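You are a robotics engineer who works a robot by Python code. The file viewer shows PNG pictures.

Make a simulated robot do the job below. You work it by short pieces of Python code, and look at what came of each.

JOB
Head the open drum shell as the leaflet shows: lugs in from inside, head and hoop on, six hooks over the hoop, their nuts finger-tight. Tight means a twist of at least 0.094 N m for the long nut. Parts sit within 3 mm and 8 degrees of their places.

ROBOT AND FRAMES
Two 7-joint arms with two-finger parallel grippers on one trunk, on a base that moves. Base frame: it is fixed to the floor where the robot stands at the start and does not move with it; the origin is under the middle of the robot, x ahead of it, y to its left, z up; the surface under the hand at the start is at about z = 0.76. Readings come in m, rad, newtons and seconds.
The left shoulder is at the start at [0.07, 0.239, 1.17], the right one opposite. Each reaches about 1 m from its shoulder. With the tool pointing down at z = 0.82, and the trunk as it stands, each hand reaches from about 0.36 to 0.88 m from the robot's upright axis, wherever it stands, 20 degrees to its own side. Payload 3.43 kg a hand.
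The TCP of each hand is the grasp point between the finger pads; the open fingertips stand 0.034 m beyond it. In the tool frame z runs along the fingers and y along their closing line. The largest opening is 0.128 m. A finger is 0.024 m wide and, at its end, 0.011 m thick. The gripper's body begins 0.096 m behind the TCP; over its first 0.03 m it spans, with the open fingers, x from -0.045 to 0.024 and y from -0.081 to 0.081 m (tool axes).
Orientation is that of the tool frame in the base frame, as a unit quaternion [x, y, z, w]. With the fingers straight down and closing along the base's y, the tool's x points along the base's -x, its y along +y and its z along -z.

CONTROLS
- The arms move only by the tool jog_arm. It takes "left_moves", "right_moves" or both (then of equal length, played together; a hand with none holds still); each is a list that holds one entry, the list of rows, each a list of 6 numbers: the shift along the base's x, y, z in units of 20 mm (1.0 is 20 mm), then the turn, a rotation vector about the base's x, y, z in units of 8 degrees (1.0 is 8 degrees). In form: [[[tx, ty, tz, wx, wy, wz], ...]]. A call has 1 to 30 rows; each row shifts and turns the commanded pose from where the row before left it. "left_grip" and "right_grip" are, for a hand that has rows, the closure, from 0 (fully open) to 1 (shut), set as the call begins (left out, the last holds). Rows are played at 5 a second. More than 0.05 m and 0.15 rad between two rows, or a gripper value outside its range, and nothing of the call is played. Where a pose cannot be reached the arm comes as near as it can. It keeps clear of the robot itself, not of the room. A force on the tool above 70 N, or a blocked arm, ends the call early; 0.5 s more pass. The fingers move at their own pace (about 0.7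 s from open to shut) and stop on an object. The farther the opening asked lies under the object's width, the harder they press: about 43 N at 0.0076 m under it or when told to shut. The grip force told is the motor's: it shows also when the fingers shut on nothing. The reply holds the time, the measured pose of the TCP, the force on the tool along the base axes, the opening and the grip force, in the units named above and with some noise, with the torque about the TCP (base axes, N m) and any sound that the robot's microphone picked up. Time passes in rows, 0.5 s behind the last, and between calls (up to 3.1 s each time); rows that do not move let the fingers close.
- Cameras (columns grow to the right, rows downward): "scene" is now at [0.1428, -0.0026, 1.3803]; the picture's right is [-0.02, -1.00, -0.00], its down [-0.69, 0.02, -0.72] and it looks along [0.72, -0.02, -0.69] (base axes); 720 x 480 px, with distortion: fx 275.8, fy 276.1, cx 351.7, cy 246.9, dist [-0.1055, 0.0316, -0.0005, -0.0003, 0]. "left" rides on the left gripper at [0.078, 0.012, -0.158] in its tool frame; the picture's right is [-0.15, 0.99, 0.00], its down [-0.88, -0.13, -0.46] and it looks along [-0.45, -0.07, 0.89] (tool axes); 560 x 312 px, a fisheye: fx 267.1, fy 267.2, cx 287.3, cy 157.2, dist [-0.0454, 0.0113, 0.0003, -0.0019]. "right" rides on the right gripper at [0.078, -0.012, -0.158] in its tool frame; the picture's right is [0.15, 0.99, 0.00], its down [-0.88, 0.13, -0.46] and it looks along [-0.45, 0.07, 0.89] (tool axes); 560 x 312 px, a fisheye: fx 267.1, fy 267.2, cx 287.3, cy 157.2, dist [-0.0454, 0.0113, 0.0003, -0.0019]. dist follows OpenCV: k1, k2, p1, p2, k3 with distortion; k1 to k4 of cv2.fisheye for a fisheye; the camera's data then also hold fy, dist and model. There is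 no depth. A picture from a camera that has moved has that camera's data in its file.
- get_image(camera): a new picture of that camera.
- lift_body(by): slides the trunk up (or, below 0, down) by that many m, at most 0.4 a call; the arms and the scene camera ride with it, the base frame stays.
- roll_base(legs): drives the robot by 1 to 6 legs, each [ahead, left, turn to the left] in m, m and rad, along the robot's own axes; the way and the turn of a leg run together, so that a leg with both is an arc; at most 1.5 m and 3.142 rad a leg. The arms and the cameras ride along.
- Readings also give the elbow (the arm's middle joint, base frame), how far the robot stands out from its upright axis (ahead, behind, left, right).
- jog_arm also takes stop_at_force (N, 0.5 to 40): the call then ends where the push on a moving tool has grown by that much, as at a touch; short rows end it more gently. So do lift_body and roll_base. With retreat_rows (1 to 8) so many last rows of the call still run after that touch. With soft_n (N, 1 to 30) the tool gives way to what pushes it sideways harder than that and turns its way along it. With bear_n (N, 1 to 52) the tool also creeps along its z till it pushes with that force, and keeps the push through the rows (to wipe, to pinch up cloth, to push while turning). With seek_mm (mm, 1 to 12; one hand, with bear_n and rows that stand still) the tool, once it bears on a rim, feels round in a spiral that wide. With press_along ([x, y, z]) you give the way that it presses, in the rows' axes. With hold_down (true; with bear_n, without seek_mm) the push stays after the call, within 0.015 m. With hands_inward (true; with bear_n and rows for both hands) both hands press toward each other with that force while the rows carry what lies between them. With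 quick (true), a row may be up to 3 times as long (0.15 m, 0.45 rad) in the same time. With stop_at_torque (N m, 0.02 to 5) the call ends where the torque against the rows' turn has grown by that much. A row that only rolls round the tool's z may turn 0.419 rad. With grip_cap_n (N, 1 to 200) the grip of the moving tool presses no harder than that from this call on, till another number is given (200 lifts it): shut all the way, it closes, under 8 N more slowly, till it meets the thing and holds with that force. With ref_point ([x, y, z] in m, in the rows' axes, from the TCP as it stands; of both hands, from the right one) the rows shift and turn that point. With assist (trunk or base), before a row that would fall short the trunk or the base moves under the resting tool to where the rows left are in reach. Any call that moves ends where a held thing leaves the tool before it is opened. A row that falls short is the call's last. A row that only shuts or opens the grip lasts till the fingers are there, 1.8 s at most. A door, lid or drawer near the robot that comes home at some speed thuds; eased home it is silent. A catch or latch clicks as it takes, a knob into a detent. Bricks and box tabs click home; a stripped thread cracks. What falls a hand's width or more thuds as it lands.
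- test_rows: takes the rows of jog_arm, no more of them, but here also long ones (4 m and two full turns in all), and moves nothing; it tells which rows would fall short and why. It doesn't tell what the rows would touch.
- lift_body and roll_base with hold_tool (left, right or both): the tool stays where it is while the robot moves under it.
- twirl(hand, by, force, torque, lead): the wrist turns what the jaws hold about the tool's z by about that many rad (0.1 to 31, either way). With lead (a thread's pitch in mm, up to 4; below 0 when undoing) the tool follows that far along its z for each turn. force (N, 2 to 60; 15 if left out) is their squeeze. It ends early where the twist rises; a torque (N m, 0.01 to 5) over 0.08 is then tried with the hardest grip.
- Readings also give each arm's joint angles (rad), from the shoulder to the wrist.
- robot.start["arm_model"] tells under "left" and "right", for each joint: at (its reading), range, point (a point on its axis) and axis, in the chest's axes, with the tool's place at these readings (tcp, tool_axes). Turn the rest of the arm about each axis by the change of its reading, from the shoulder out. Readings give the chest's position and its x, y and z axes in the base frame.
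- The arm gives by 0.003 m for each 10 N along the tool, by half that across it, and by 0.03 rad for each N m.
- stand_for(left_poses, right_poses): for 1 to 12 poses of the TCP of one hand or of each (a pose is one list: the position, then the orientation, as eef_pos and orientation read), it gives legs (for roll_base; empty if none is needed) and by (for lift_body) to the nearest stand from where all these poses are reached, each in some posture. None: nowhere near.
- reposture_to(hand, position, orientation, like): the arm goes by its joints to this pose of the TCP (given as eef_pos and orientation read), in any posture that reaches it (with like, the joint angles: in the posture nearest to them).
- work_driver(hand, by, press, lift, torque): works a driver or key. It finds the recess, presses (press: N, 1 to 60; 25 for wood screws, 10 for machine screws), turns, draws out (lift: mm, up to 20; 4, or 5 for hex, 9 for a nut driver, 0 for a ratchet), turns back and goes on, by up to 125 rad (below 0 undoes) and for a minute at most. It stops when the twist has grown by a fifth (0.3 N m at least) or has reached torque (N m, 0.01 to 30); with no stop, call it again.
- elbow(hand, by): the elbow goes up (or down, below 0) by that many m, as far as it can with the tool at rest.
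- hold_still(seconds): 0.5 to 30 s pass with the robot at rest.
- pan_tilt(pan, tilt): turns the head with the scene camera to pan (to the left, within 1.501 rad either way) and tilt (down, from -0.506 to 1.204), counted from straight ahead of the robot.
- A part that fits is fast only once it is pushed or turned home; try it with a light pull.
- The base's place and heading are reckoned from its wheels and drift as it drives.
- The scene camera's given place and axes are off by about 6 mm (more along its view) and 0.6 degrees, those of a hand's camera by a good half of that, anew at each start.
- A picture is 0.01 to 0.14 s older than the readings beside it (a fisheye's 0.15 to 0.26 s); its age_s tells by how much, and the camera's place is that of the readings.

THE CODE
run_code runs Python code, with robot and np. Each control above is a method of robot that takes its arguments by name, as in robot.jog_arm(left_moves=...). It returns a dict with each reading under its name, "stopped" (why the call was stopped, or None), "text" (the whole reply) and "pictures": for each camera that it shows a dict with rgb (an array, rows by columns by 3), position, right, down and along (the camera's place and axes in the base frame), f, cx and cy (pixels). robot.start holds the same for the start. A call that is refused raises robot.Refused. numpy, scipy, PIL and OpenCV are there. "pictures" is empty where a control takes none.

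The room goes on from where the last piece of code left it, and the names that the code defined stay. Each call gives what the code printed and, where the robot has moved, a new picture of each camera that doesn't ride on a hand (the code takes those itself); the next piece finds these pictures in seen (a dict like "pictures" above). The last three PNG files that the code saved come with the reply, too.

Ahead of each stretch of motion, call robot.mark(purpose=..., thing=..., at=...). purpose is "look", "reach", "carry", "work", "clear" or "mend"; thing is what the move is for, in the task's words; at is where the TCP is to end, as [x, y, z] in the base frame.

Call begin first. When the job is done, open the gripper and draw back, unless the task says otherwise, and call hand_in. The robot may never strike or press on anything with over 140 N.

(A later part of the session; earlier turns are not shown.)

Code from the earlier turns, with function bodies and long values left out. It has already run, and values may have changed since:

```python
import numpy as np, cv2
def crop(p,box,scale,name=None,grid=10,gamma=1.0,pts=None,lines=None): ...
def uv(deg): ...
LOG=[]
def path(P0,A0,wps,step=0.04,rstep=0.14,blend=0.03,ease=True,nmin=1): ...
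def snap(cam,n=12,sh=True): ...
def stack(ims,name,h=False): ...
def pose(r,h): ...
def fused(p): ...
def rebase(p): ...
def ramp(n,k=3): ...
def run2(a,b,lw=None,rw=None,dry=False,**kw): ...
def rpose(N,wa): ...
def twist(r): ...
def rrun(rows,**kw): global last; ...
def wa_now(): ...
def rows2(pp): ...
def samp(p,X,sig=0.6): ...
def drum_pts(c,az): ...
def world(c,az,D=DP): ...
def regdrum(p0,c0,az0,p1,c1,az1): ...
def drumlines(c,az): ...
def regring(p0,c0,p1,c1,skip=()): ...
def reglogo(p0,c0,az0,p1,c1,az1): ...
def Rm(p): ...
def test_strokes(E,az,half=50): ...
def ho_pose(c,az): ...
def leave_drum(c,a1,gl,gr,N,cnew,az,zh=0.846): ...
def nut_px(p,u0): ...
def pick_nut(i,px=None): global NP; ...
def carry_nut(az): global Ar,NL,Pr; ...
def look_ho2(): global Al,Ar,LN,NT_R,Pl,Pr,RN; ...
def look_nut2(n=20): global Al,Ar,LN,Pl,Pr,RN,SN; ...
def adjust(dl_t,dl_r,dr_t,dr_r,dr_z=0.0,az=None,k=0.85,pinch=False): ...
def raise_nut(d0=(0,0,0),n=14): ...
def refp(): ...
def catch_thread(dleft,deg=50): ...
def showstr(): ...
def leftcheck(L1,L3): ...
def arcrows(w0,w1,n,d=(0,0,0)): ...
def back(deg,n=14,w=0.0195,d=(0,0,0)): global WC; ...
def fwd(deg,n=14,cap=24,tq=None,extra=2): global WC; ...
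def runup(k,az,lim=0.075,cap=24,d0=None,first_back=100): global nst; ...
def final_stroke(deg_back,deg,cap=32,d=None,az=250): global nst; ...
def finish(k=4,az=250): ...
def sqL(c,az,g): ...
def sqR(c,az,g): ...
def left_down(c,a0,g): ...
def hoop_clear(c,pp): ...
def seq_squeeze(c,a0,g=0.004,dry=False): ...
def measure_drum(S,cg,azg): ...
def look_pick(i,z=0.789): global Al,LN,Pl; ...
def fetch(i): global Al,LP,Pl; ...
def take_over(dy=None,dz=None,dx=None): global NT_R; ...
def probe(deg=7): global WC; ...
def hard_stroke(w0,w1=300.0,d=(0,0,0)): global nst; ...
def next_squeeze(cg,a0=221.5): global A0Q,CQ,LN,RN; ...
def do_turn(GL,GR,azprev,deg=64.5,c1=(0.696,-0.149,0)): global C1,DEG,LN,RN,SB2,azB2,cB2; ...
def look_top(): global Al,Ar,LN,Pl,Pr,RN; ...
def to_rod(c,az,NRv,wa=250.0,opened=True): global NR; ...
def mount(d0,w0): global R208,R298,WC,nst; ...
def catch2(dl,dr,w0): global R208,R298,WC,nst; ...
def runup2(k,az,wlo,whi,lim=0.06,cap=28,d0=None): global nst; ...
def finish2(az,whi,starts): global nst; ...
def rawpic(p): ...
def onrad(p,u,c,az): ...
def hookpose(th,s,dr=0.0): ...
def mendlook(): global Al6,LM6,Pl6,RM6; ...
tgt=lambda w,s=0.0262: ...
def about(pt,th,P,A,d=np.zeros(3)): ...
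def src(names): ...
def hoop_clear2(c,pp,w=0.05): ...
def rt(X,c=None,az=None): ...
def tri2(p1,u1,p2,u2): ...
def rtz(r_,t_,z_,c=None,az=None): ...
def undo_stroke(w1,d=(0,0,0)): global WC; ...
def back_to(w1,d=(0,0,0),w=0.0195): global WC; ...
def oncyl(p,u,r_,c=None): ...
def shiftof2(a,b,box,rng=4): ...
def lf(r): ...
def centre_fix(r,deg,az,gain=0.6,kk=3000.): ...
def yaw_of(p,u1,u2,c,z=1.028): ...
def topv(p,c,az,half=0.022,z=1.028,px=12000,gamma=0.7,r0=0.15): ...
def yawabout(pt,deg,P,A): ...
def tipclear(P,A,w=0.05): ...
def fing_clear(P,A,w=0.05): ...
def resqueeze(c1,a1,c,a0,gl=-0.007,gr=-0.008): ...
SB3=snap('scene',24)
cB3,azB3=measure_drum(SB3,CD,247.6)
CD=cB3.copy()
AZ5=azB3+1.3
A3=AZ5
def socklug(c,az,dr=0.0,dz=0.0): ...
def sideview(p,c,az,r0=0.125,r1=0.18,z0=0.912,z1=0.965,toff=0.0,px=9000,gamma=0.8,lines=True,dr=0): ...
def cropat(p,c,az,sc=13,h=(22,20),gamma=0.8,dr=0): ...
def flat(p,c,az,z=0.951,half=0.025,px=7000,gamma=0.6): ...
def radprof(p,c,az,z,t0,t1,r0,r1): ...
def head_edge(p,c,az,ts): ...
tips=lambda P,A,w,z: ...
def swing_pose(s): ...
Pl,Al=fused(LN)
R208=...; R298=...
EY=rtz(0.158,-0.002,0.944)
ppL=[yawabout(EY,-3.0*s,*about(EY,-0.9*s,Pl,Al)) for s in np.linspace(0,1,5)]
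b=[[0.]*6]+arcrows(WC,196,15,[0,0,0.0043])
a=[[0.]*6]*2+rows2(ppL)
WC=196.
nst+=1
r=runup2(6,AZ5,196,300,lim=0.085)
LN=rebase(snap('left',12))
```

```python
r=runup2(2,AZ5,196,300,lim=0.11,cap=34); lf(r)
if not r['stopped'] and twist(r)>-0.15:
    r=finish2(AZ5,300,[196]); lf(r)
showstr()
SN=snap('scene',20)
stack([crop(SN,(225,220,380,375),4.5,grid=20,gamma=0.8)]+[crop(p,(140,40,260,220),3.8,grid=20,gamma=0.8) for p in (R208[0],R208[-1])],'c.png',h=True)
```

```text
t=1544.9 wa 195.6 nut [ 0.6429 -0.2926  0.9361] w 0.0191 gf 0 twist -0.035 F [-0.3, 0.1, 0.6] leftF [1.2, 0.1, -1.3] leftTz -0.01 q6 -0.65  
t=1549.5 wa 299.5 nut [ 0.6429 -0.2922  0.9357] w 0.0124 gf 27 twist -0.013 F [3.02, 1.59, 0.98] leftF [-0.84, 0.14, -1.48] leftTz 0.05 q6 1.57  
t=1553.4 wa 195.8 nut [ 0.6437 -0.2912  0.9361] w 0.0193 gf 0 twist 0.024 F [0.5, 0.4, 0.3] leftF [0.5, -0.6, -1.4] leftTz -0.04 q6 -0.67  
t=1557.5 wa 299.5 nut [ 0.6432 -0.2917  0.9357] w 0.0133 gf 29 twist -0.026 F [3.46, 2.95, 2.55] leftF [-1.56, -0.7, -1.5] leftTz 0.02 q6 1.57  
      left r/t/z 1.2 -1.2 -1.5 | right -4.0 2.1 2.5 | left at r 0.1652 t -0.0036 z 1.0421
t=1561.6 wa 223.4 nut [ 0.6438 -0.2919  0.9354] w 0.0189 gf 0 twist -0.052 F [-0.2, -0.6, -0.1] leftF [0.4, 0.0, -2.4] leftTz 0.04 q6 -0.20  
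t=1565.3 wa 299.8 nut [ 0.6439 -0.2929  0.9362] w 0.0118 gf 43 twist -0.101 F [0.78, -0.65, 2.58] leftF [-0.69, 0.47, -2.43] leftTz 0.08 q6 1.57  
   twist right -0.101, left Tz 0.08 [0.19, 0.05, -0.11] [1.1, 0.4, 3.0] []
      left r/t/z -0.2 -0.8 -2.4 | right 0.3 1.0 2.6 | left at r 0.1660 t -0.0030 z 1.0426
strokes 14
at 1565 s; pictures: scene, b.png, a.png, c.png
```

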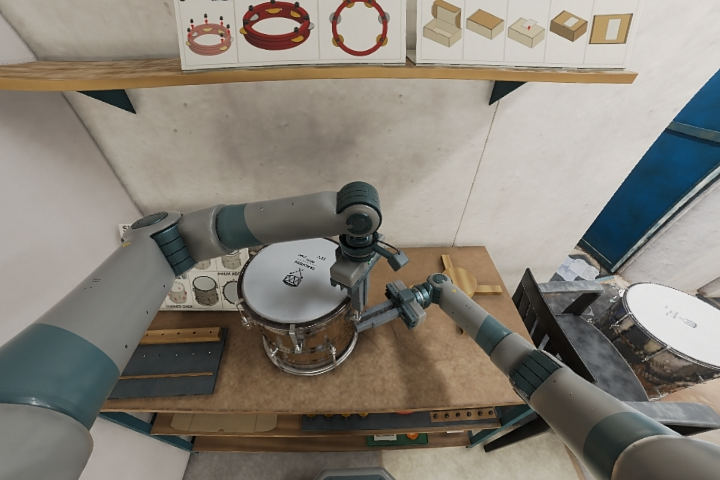

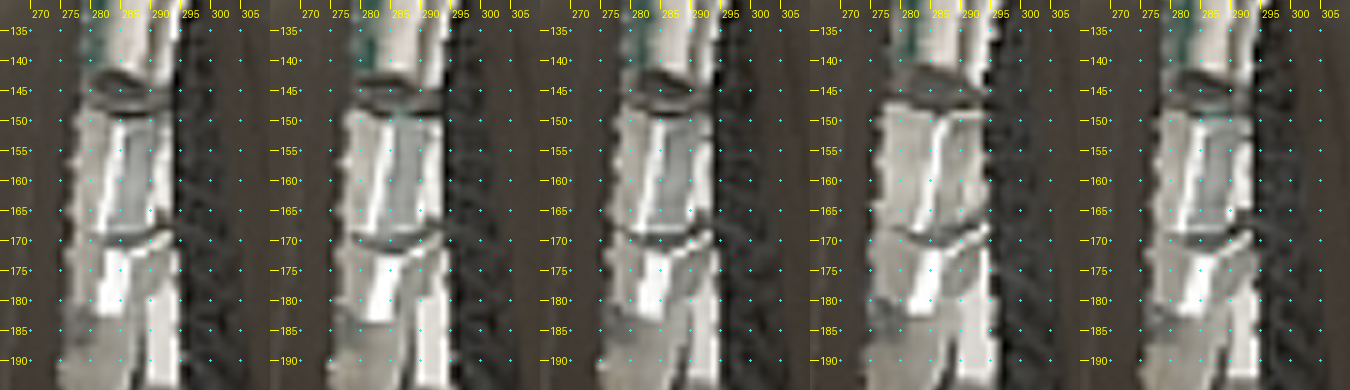

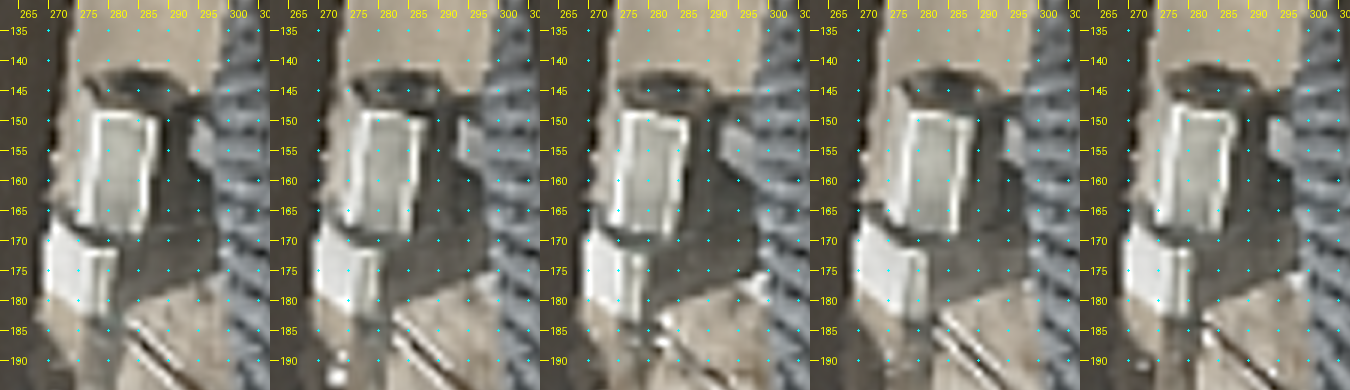

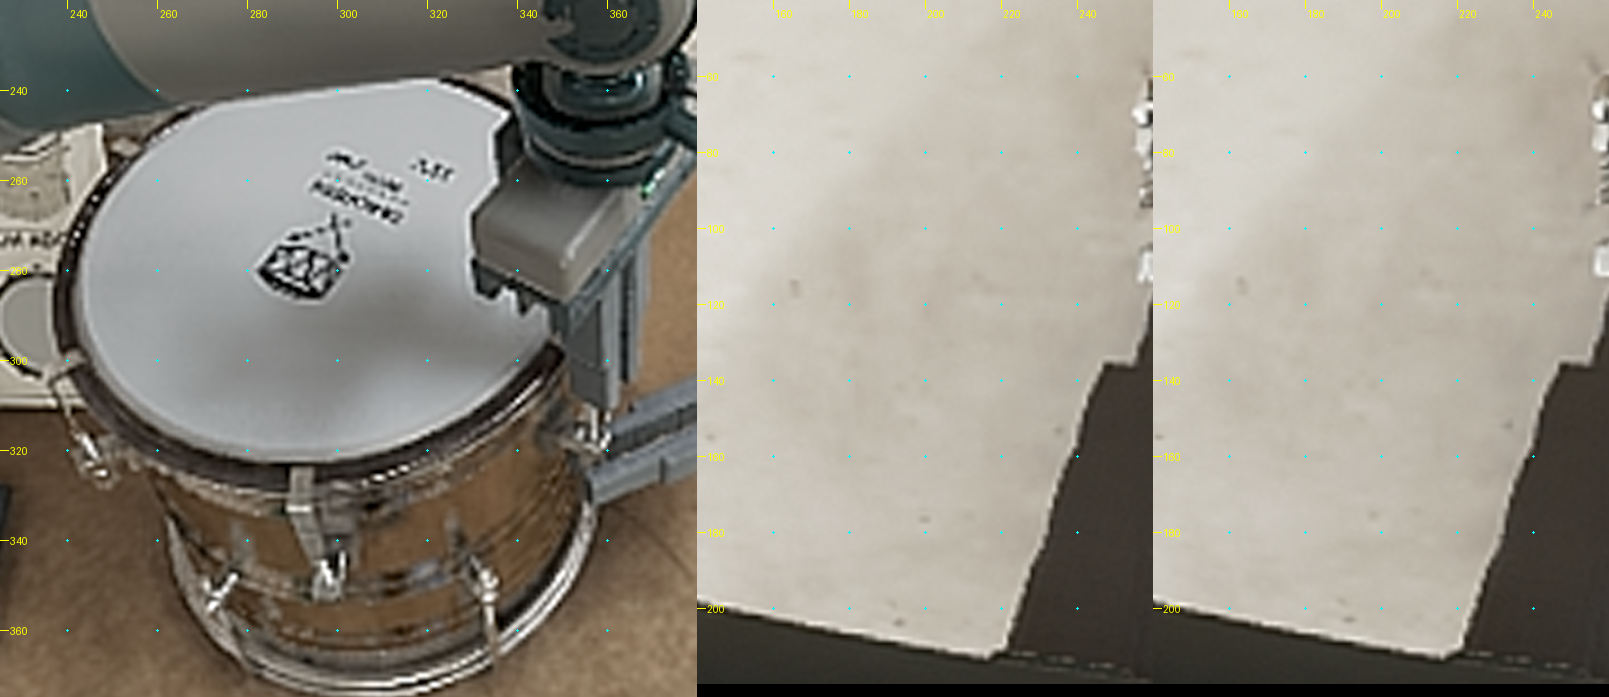

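```python
r=finish2(AZ5,300,[240,240,240]); lf(r)
showstr()
stack([crop(p,(60,40,260,220),3.5,grid=20,gamma=0.8) for p in (R298[1],R298[-1])],'c.png',h=True)
```

```text
t=1568.2 wa 239.7 nut [ 0.6442 -0.2912  0.9367] w 0.0188 gf 0 twist 0.021 F [0.6, 0.2, 0.4] leftF [0.5, 0.5, -1.9] leftTz -0.01 q6 0.33  
t=1571.5 wa 299.9 nut [ 0.6435 -0.2913  0.9357] w 0.0122 gf 43 twist -0.058 F [-2.09, 0.69, 0.2] leftF [-0.08, -0.34, -2.92] leftTz 0.03 q6 1.57  
   twist right -0.058, left Tz 0.03 [0.05, 0.04, -0.02] [-1.2, -0.9, 0.0] []
t=1574.8 wa 239.8 nut [ 0.6413 -0.2928  0.9359] w 0.0198 gf 0 twist 0.040 F [1.1, 0.3, 0.1] leftF [0.0, 1.4, -3.1] leftTz 0.01 q6 0.33  
t=1578.3 wa 263.8 nut [ 0.6428 -0.2918  0.9357] w 0.0122 gf 43 twist -0.033 F [2.5, -1.2, 0.0] leftF [-0.1, 0.4, -0.8] leftTz 0.04 q6 0.83 stopped in row 7 (right hand): the torque grew by the amount asked; the commanded pose is now the measured one {'stopped in row 7 (right hand)': 'the torque grew by the amount asked; the commanded pose is now the measured one'}
   twist right -0.033, left Tz 0.04 [0.02, 0.02, -0.1] [2.5, -1.2, 0.0] []
      left r/t/z -0.3 -0.2 -0.8 | right 0.2 2.8 0.0 | left at r 0.1661 t -0.0029 z 1.0424
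strokes 16
at 1578 s; pictures: scene, b.png, a.png, c.png
```

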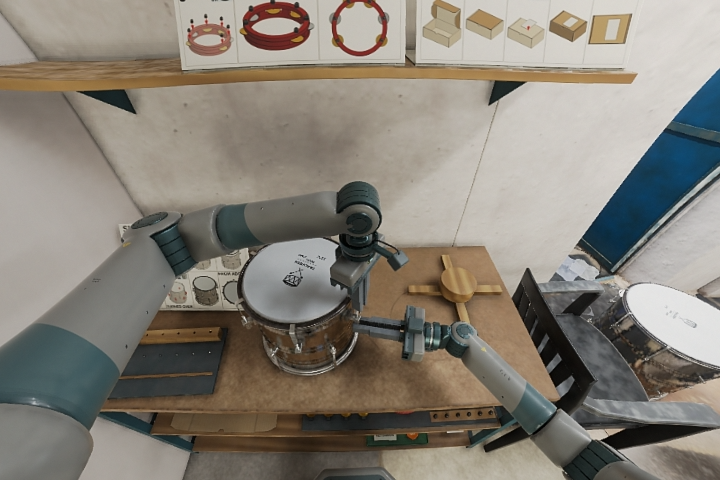

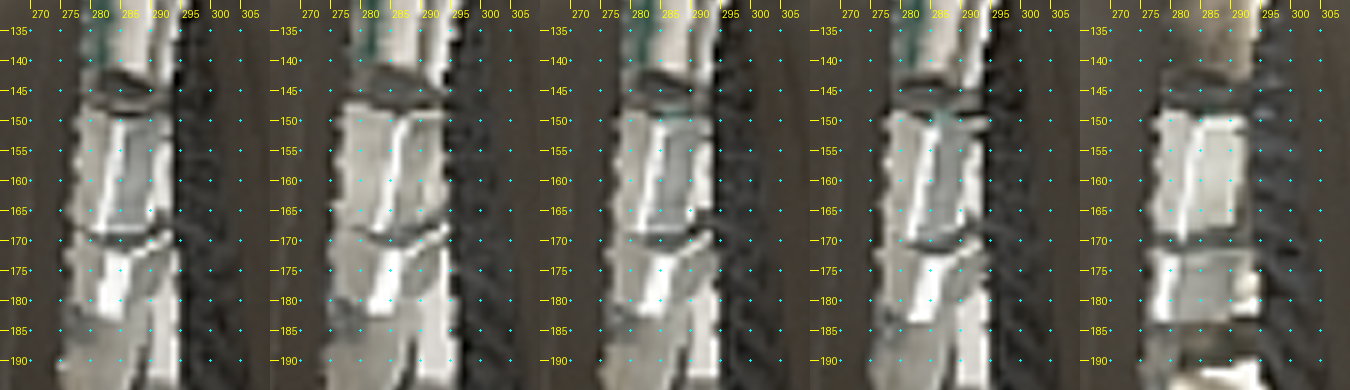

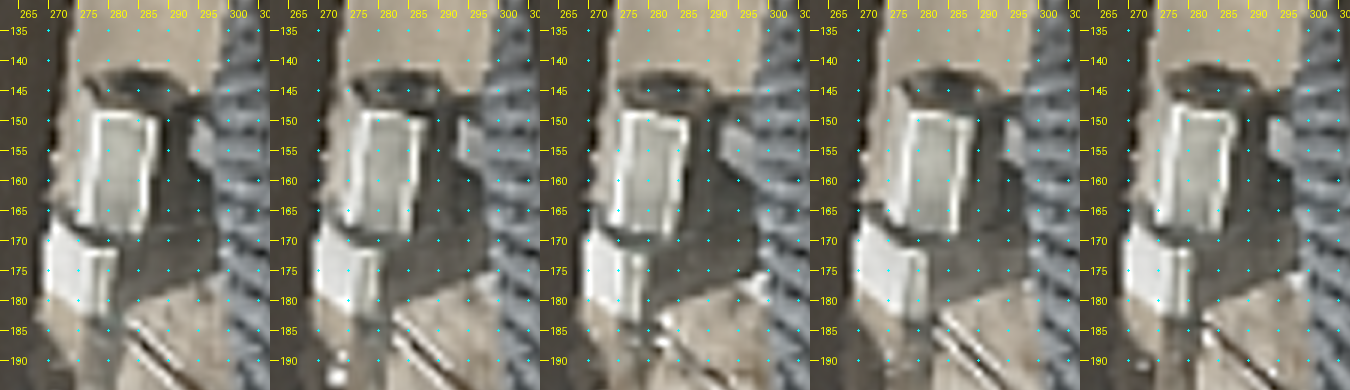

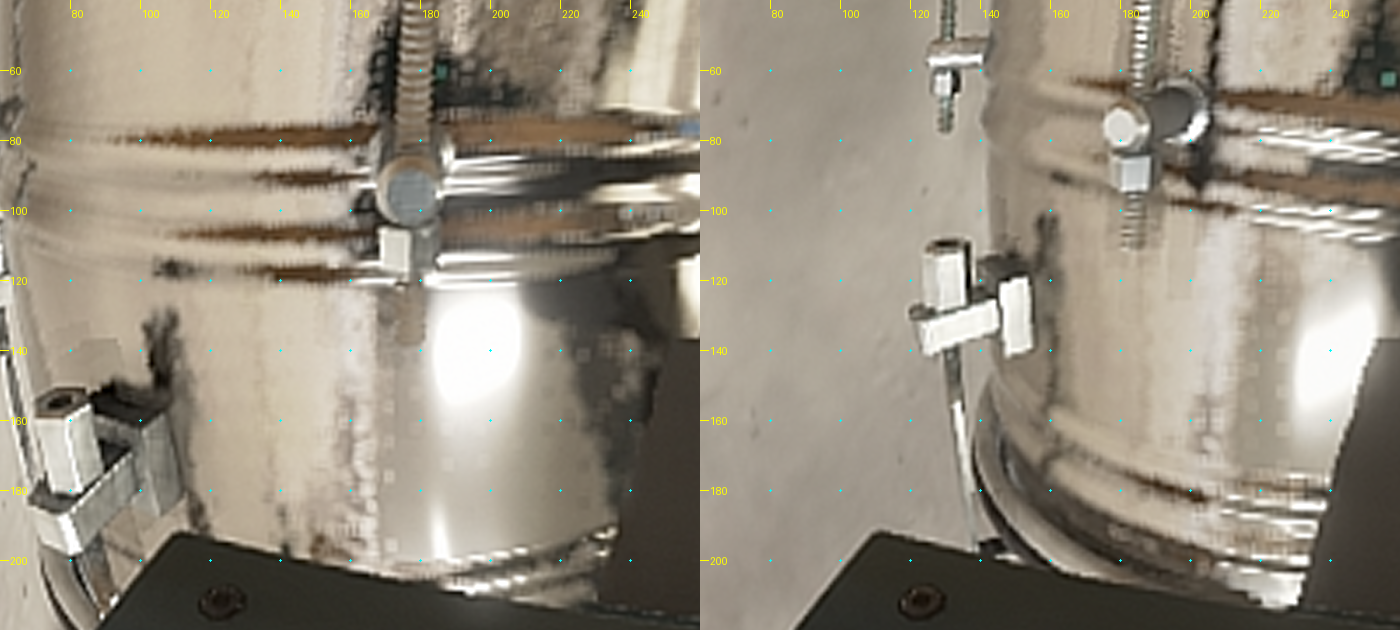

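```python
b=[[0.]*6]+arcrows(WC,WC+10,4)+[[0.]*6]*3
r=robot.jog_arm(left_moves=[[[0.]*6]*len(b)],right_moves=[b],left_grip=1.0,right_grip=1.0,grip_cap_n=45); LOG.append(r); last=r; WC+=10
print('wa %.1f w %.4f twist %.3f leftTz %.2f left w %.4f gf %.0f'%(wa_now(),r['right_gripper_width'],twist(r),r['left_ft_torque'][2],r['left_gripper_width'],r['left_gripper_force'])); lf(r)
R298.append(rebase(snap('right',12))); LN=rebase(snap('left',16))
stack([crop(p,(265,130,310,195),9,grid=5,gamma=0.7) for p in R298[-2:]]+[topv(LN,CD,AZ5,px=13000,z=1.031)],'b.png',h=True)
```

```text
wa 272.8 w 0.0122 twist -0.109 leftTz 0.05 left w 0.0090 gf 44
      left r/t/z 2.2 -1.2 -0.2 | right -2.7 0.9 0.0 | left at r 0.1661 t -0.0029 z 1.0424
at 1580 s; pictures: scene, b.png
```

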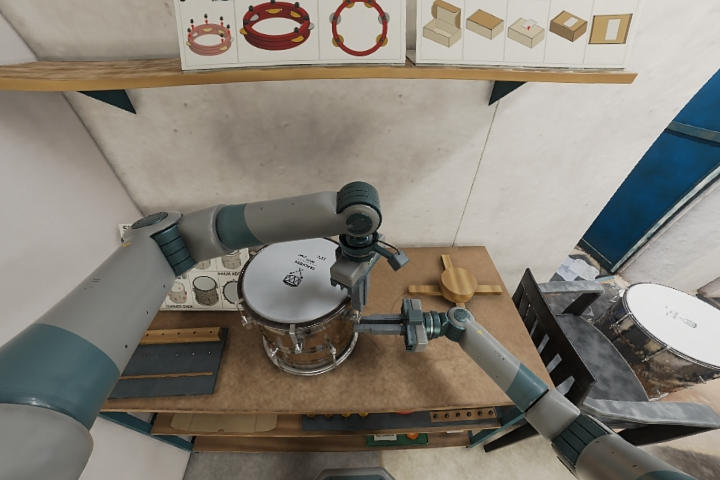

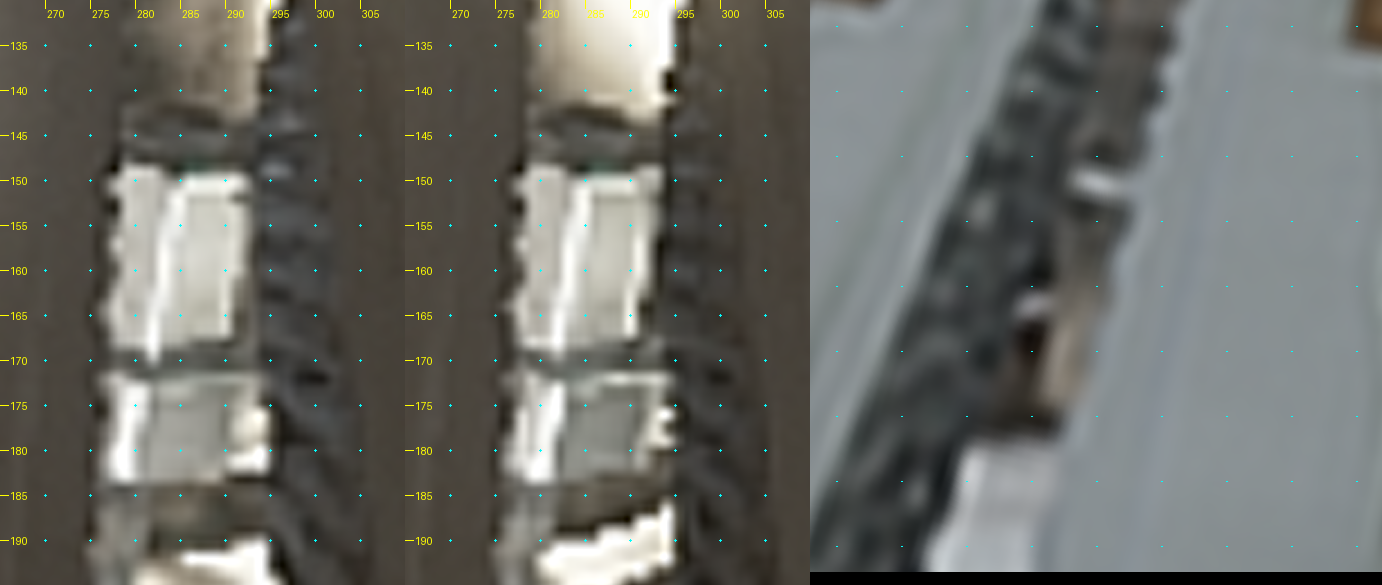

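```python
r=rrun(arcrows(WC,300,6)+[[0.]*6]*2,stop_at_torque=0.17); WC=wa_now() if r['stopped'] else 300.; lf(r)
if not r['stopped'] and twist(r)>-0.17 and r['right_gripper_width']<0.0129:
    r=finish2(AZ5,300,[240]); lf(r)
R298.append(rebase(snap('right',12))); LN=rebase(snap('left',16))
stack([crop(p,(265,130,310,195),9,grid=5,gamma=0.7) for p in R298[-2:]]+[topv(LN,CD,AZ5,px=13000,z=1.031)],'b.png',h=True)
```

```text
t=1581.7 wa 298.8 nut [ 0.6444 -0.2927  0.9365] w 0.0122 gf 43 twist -0.135 F [3.27, 2.56, 0.55] leftF [-1.97, -2.34, -0.29] leftTz 0.09 q6 1.55  
      left r/t/z 2.9 -0.9 -0.3 | right -3.6 2.0 0.6 | left at r 0.1661 t -0.0029 z 1.0424
t=1584.9 wa 239.8 nut [ 0.6444 -0.2919  0.9359] w 0.0189 gf 0 twist 0.030 F [1.3, -0.1, 1.2] leftF [-1.0, 0.1, -0.6] leftTz -0.01 q6 0.30  
t=1588.9 wa 299.5 nut [ 0.6455 -0.2925  0.9365] w 0.0120 gf 43 twist -0.070 F [0.72, -1.26, 1.96] leftF [1.86, -1.02, -0.66] leftTz -0.01 q6 1.55  
   twist right -0.070, left Tz -0.01 [0.14, 0.07, -0.07] [1.4, -0.1, 1.9] []
      left r/t/z 0.2 2.1 -0.7 | right 0.9 1.1 2.0 | left at r 0.1662 t -0.0027 z 1.0423
at 1589 s; pictures: scene, b.png
```

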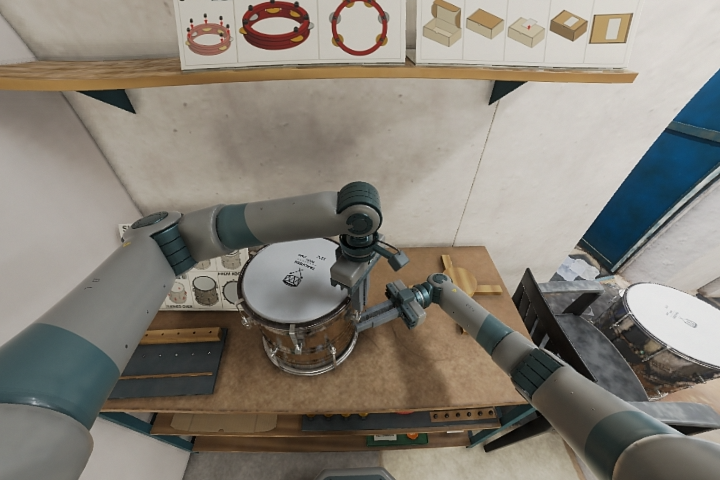

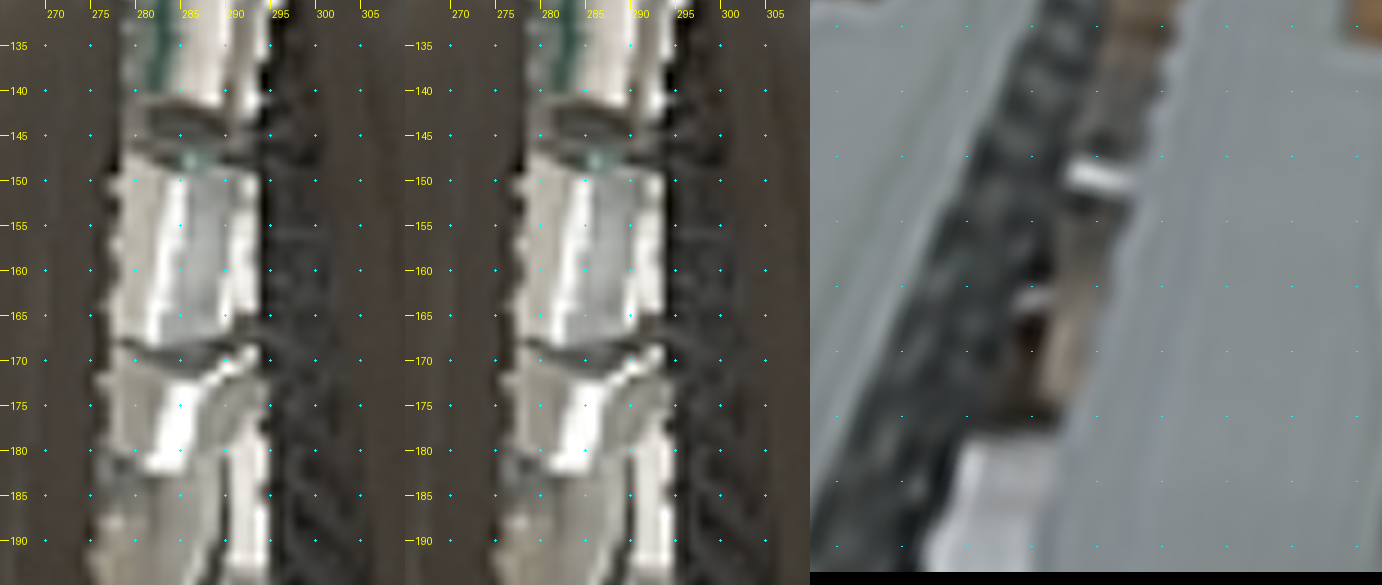

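```python
for i in range(3):
    r=finish2(AZ5,300,[240]); lf(r)
    if r['stopped'] or twist(r)<-0.17 or r['right_gripper_width']>0.0129: break
R298.append(rebase(snap('right',12))); LN=rebase(snap('left',16))
stack([crop(p,(265,130,310,195),9,grid=5,gamma=0.7) for p in R298[-3::2]]+[topv(LN,CD,AZ5,px=13000,z=1.031)],'b.png',h=True)
```

```text
t=1591.9 wa 239.4 nut [ 0.6441 -0.2926  0.936 ] w 0.0190 gf 0 twist -0.046 F [-0.7, -0.7, -0.1] leftF [1.9, 0.1, -1.1] leftTz -0.02 q6 0.29  
t=1595.9 wa 299.3 nut [ 0.6445 -0.2929  0.9367] w 0.0119 gf 43 twist -0.103 F [2.08, -1.55, -0.18] leftF [0.72, -1.15, -0.18] leftTz 0.03 q6 1.55  
   twist right -0.103, left Tz 0.03 [-0.02, -0.04, -0.13] [1.6, -0.7, 0.8] []
      left r/t/z 0.8 1.1 -0.2 | right 0.6 2.5 -0.2 | left at r 0.1662 t -0.0029 z 1.0423
t=1599.1 wa 239.6 nut [ 0.6436 -0.2936  0.936 ] w 0.0188 gf 0 twist 0.015 F [-0.4, -0.3, 0.6] leftF [0.9, -0.1, -0.9] leftTz -0.01 q6 0.28  
t=1602.7 wa 299.4 nut [ 0.6451 -0.2929  0.9359] w 0.0123 gf 43 twist -0.053 F [1.83, -0.33, 0.29] leftF [1.09, -1.74, -0.48] leftTz 0.01 q6 1.55  
   twist right -0.053, left Tz 0.01 [-0.06, 0.0, -0.09] [2.9, 0.3, 1.3] []
      left r/t/z 1.2 1.7 -0.5 | right -0.4 1.8 0.3 | left at r 0.1663 t -0.0028 z 1.0422
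t=1605.6 wa 239.6 nut [ 0.646  -0.2924  0.9375] w 0.0188 gf 0 twist -0.023 F [-0.3, 0.5, 0.7] leftF [1.9, -0.6, 0.1] leftTz -0.02 q6 0.29  
t=1608.0 wa 263.6 nut [ 0.6445 -0.2925  0.9362] w 0.0136 gf 43 twist -0.051 F [-1.0, -1.4, -0.5] leftF [1.4, -1.1, 0.0] leftTz -0.04 q6 0.81 stopped in row 7 (right hand): the torque grew by the amount asked; the commanded pose is now the measured one {'stopped in row 7 (right hand)': 'the torque grew by the amount asked; the commanded pose is now the measured one'}
   twist right -0.051, left Tz -0.04 [-0.03, 0.0, -0.03] [-1.0, -1.4, -0.5] []
      left r/t/z 0.5 1.7 0.0 | right 1.7 -0.4 -0.5 | left at r 0.1664 t -0.0025 z 1.0422
at 1608 s; pictures: scene, b.png
```

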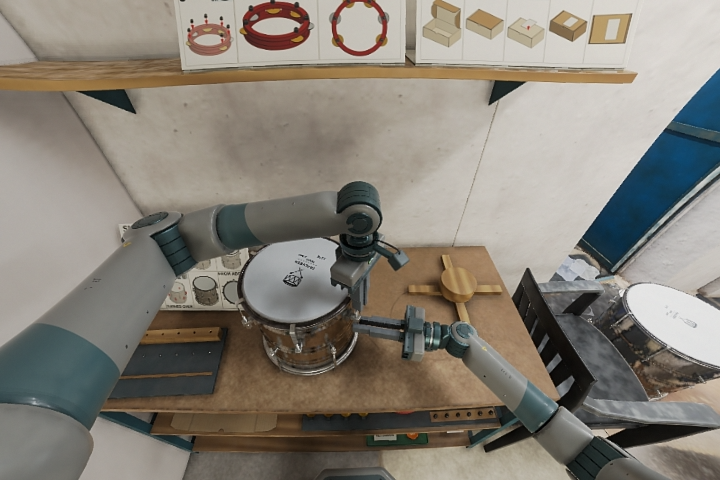

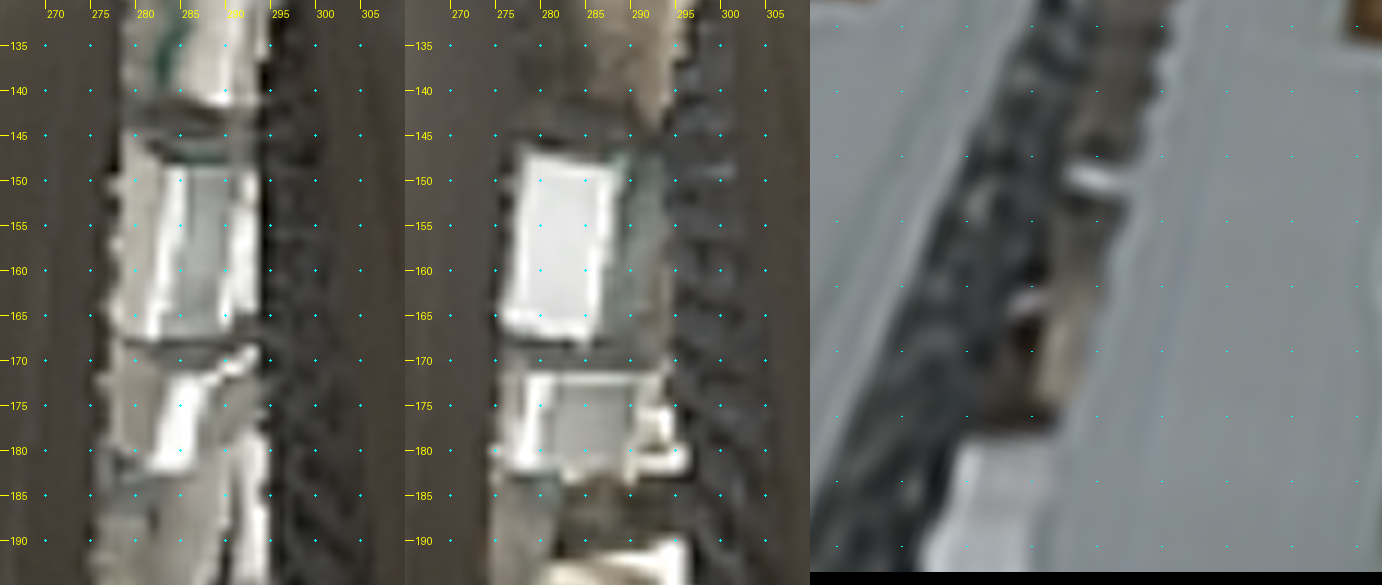

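```python
r=probe(6); lf(r)
R298.append(rebase(snap('right',12))); LN=rebase(snap('left',16))
stack([crop(p,(265,130,310,195),9,grid=5,gamma=0.7) for p in R298[-2:]]+[topv(LN,CD,AZ5,px=13000,z=1.031)],'b.png',h=True)
```

```text
t=1609.3 wa 268.8 nut [ 0.6439 -0.2923  0.935 ] w 0.0137 gf 43 twist -0.195 F [0.99, -0.3, 0.03] leftF [-0.75, -0.87, -0.17] leftTz 0.12 q6 0.92  
    [-0.01, -0.04, -0.22] [0.0, -0.03, 0.12]
      left r/t/z 1.1 -0.4 -0.2 | right -0.1 1.0 0.0 | left at r 0.1663 t -0.0024 z 1.0422
at 1609 s; pictures: scene, b.png
```

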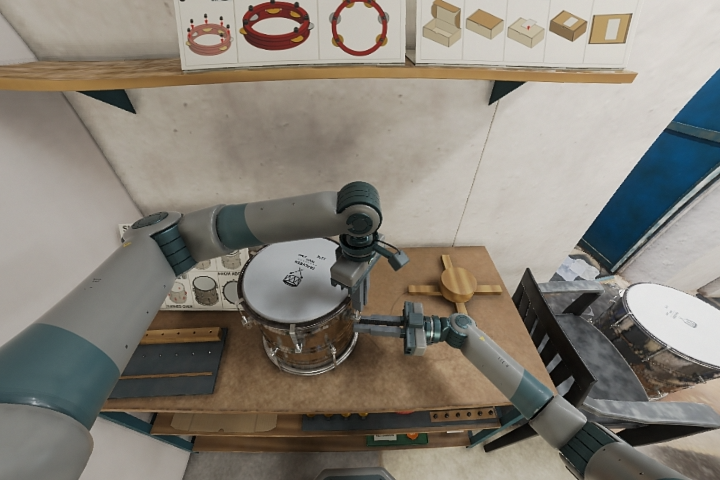

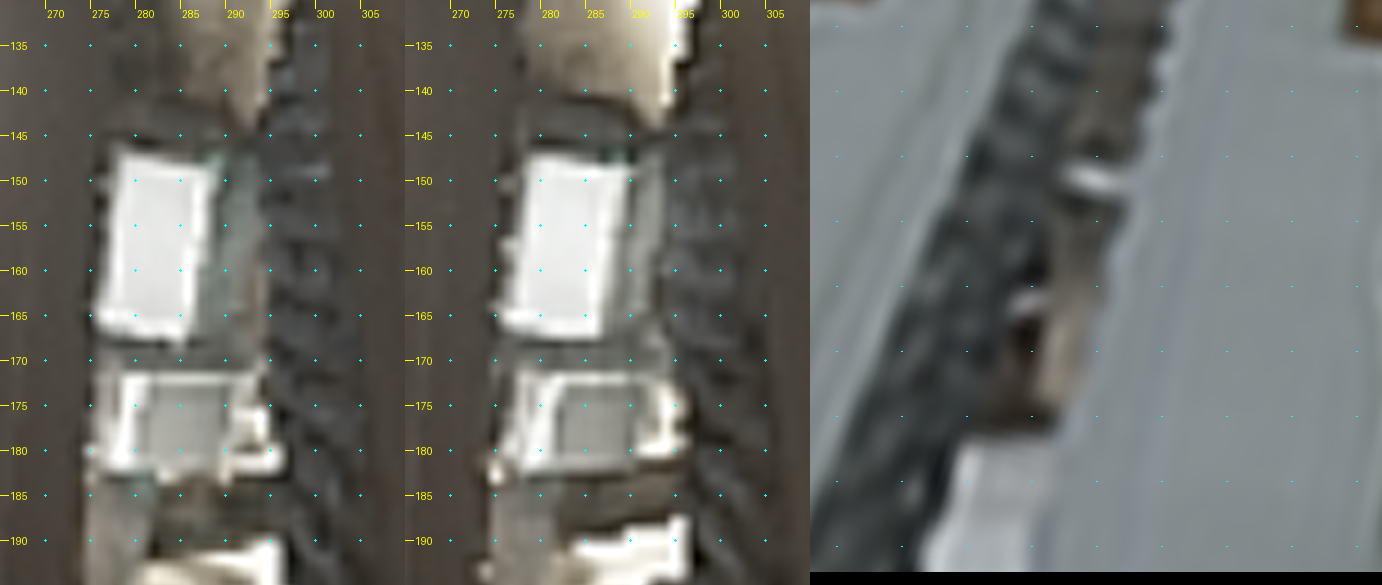

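```python
Pl,Al=fused(LN); rod=rtz(0.1582,-0.002,1.0)
tt_=np.r_[0,ramp(4,1)]
a=rows2([yawabout(rod,9*s,Pl,Al) for s in tt_])+[[0.]*6]*2
b=arcrows(WC,WC+9.5,4)+[[0.]*6]*2
robot.mark(purpose='work',thing='hook',at=[float(v) for v in Pl])
r=run2(a,b); WC+=9.5
print('wa %.1f w %.4f twist %.3f leftTz %.2f'%(wa_now(),r['right_gripper_width'],twist(r),r['left_ft_torque'][2])); lf(r)
R298.append(rebase(snap('right',12))); LN=rebase(snap('left',20))
stack([crop(p,(265,130,310,195),9,grid=5,gamma=0.7) for p in R298[-2:]]+[topv(LN,CD,AZ5,px=13000,z=1.031)],'b.png',h=True)
```

```text
t=1610.6 stop=None
 left P=[ 0.6406 -0.2993  1.0411] z=[ 0.004 -0.017 -1.   ] x=[-0.332 -0.943  0.014] F=[1.3, -2.1, 0.4] T=[0.03, 0.03, -0.23] w=0.0091 gf=43.2 q=[1.302, 0.246, -1.403, 1.881, 1.346, -1.726, 2.726] elb=[0.5767, 0.0347, 1.2284]
 right P=[ 0.6482 -0.317   0.9145] z=[-0.146  0.989  0.012] x=[-0.005  0.012 -1.   ] F=[1.1, 0.3, 0.0] T=[0.05, 0.0, -0.13] w=0.0137 gf=43.1 q=[0.335, 0.489, -0.654, 1.452, -0.916, 1.117, 1.445] elb=[0.3945, -0.72, 0.9794]
wa 278.4 w 0.0137 twist -0.096 leftTz -0.23
      left r/t/z 1.4 1.8 0.4 | right 0.0 1.6 1.1 | left at r 0.1672 t 0.0002 z 1.0411
at 1611 s; pictures: scene, b.png
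```

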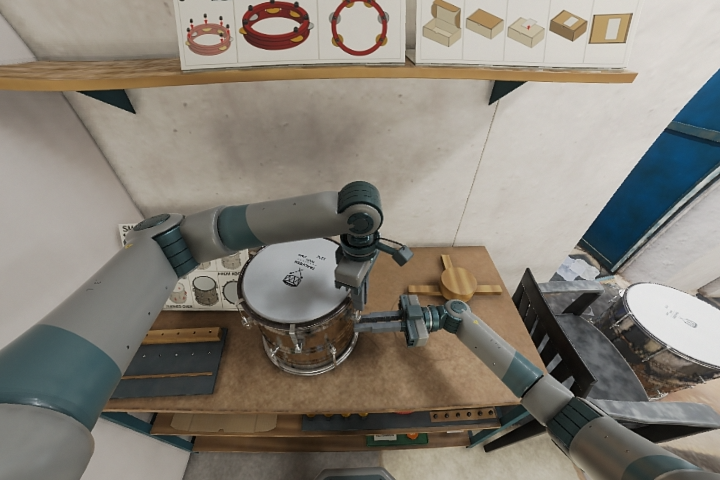

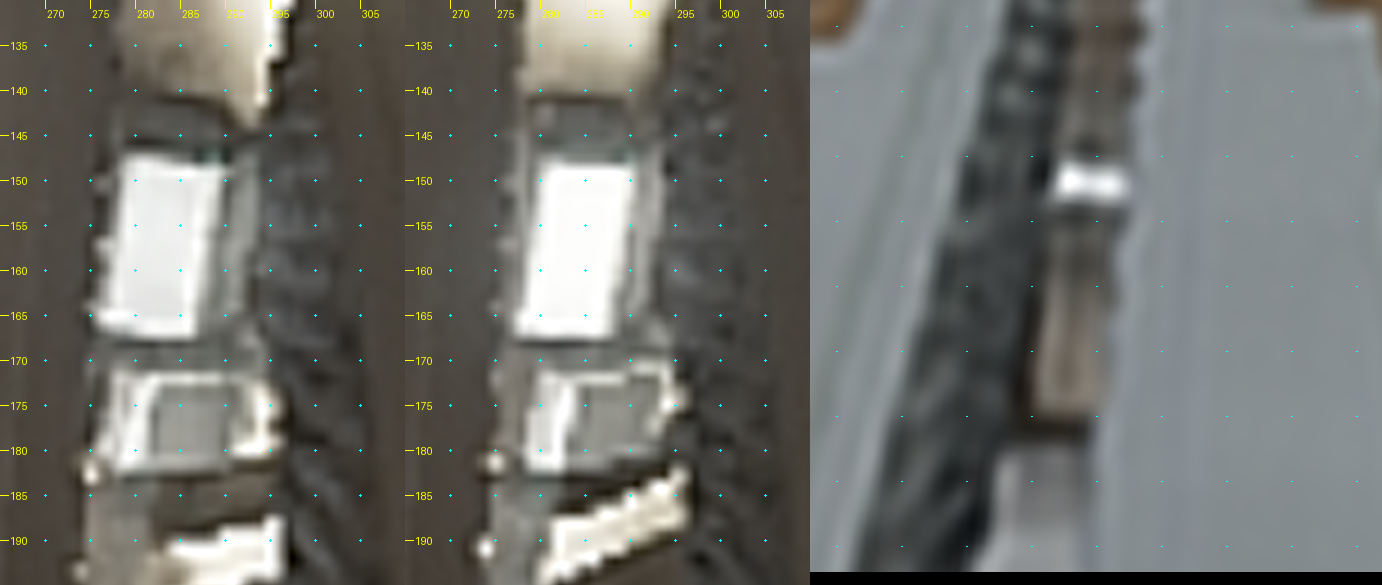

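```python
r=back(30,n=5)
Pl,Al=fused(LN)
tt_=np.r_[0,ramp(4,1)]
a=[[0.]*6]+rows2([yawabout(rod,4*s,Pl-0.0006*s*uv(A3+90),Al) for s in tt_])+[[0.]*6]*2
b=[[0.]*6]+arcrows(WC,WC+11,4)+[[0.]*6]*2
r=run2(a,b,right_grip=1.0,grip_cap_n=45); WC+=11
print('wa %.1f w %.4f twist %.3f leftTz %.2f'%(wa_now(),r['right_gripper_width'],twist(r),r['left_ft_torque'][2])); lf(r)
R298.append(rebase(snap('right',12))); LN=rebase(snap('left',20))
stack([crop(p,(265,130,310,195),9,grid=5,gamma=0.7) for p in R298[-2:]]+[topv(LN,CD,AZ5,px=13000,z=1.031)],'b.png',h=True)
```

```text
t=1612.6 wa 248.7 nut [ 0.6446 -0.2928  0.9363] w 0.0198 gf 0 twist -0.014 F [-0.3, -0.3, -0.4] leftF [2.1, -1.2, -0.9] leftTz -0.11 q6 0.49  
t=1614.4 stop=None
 left P=[ 0.642  -0.2998  1.0413] z=[ 0.008 -0.017 -1.   ] x=[-0.265 -0.964  0.014] F=[4.3, -2.5, 0.2] T=[0.03, 0.09, -0.25] w=0.0091 gf=42.8 q=[1.299, 0.244, -1.396, 1.881, 1.337, -1.731, 2.794] elb=[0.5771, 0.033, 1.2245]
 right P=[ 0.6392 -0.318   0.9139] z=[0.19  0.982 0.005] x=[-0.003  0.005 -1.   ] F=[-0.6, 0.8, -0.1] T=[0.0, -0.1, -0.26] w=0.0132 gf=42.9 q=[0.124, 0.518, -0.578, 1.707, -1.012, 0.712, 1.496] elb=[0.3191, -0.7432, 0.9583]
wa 259.0 w 0.0132 twist -0.311 leftTz -0.25
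      left r/t/z 2.4 5.6 -0.4 | right -0.1 -2.1 0.1 | left at r 0.1671 t 0.0017 z 1.0413
at 1614 s; pictures: scene, b.png
```

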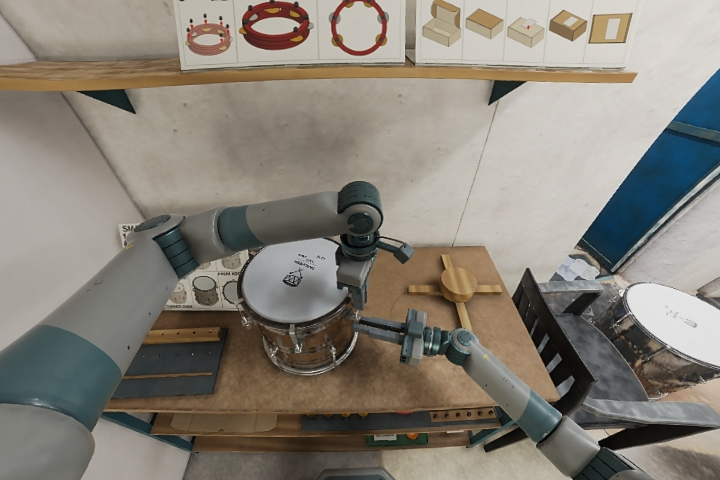

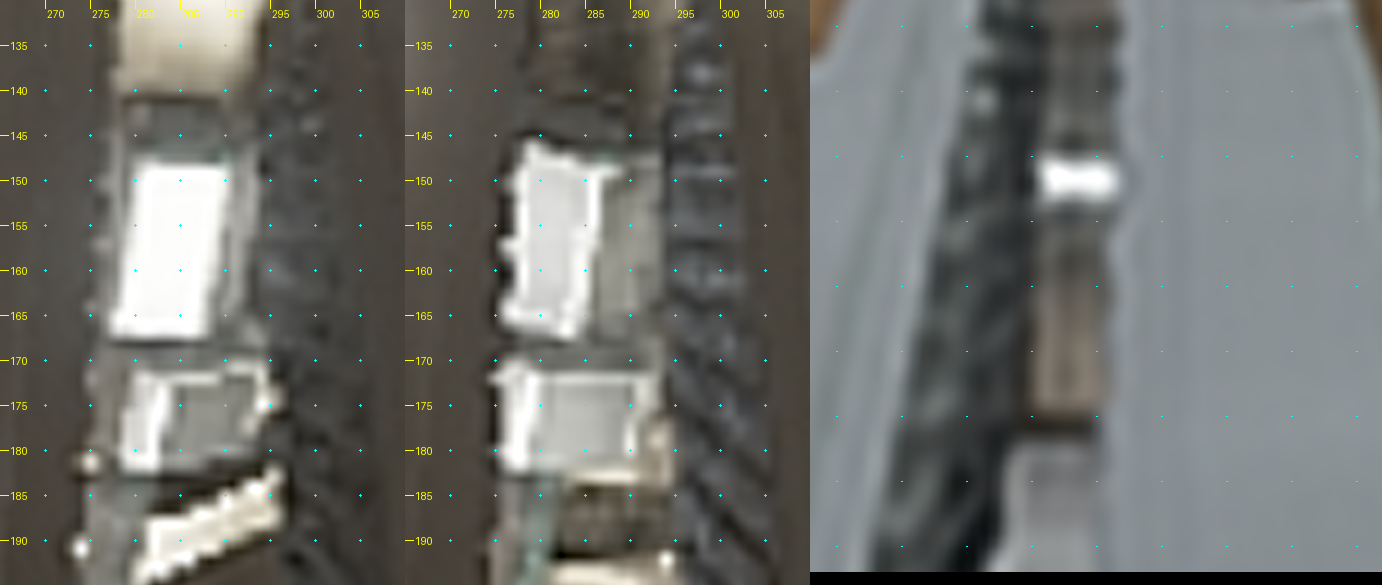

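```python
def release_pair():
    Pl0,Al0=pose(last,'left'); Pr0,Ar0=pose(last,'right')
    L1_=np.r_[Pl0[:2],1.088]; R1_=Pr0-0.042*Ar0[:,2]
    a1=[[0.]*6]+rows2(path(Pl0,Al0,[(L1_,Al0)],step=0.025,nmin=3,ease=False)); b1=[[0.]*6]+rows2(path(Pr0,Ar0,[(R1_,Ar0)],step=0.025,nmin=3,ease=False))
    robot.mark(purpose='clear',thing='long nut',at=[float(v) for v in R1_])
    return run2(a1,b1,lw=0.05,rw=0.021)
r=release_pair()
LK5=rebase(snap('left',24)); RK5=rebase(snap('right',30)); S3=snap('scene',20)
c_,cc=regring(SB3,cB3,S3,CD,skip=[(225,330)]); print(c_,cc,CD)
stack([topv(LK5,CD,AZ5,z=1.031),crop(LK5,(265,85,305,140),9.6,grid=5,gamma=0.7,lines=socklug(CD,AZ5-0.6))],'b.png',h=True)
crop(RK5,(110,40,440,230),3.5,name='a.png',grid=20,gamma=0.8)
```

```text
t=1617.0 stop=None
 left P=[ 0.6401 -0.2975  1.0888] z=[ 0.011 -0.021 -1.   ] x=[-0.254 -0.967  0.018] F=[-0.4, -0.8, 0.3] T=[0.0, 0.0, 0.02] w=0.0499 gf=0.0 q=[1.388, 0.244, -1.367, 1.897, 1.438, -1.754, 2.831] elb=[0.5846, 0.0352, 1.2604]
 right P=[ 0.6317 -0.3586  0.9125] z=[0.178 0.984 0.005] x=[-0.005  0.005 -1.   ] F=[0.0, 0.7, -0.1] T=[0.01, 0.05, 0.02] w=0.0208 gf=0.0 q=[0.084, 0.583, -0.524, 1.723, -0.946, 0.771, 1.463] elb=[0.3067, -0.7695, 0.9709]
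[ 0.7059 -0.1444  0.    ] 0.9725177856094783 [ 0.7044 -0.1447  0.    ]
at 1617 s; pictures: scene, b.png, a.png
```

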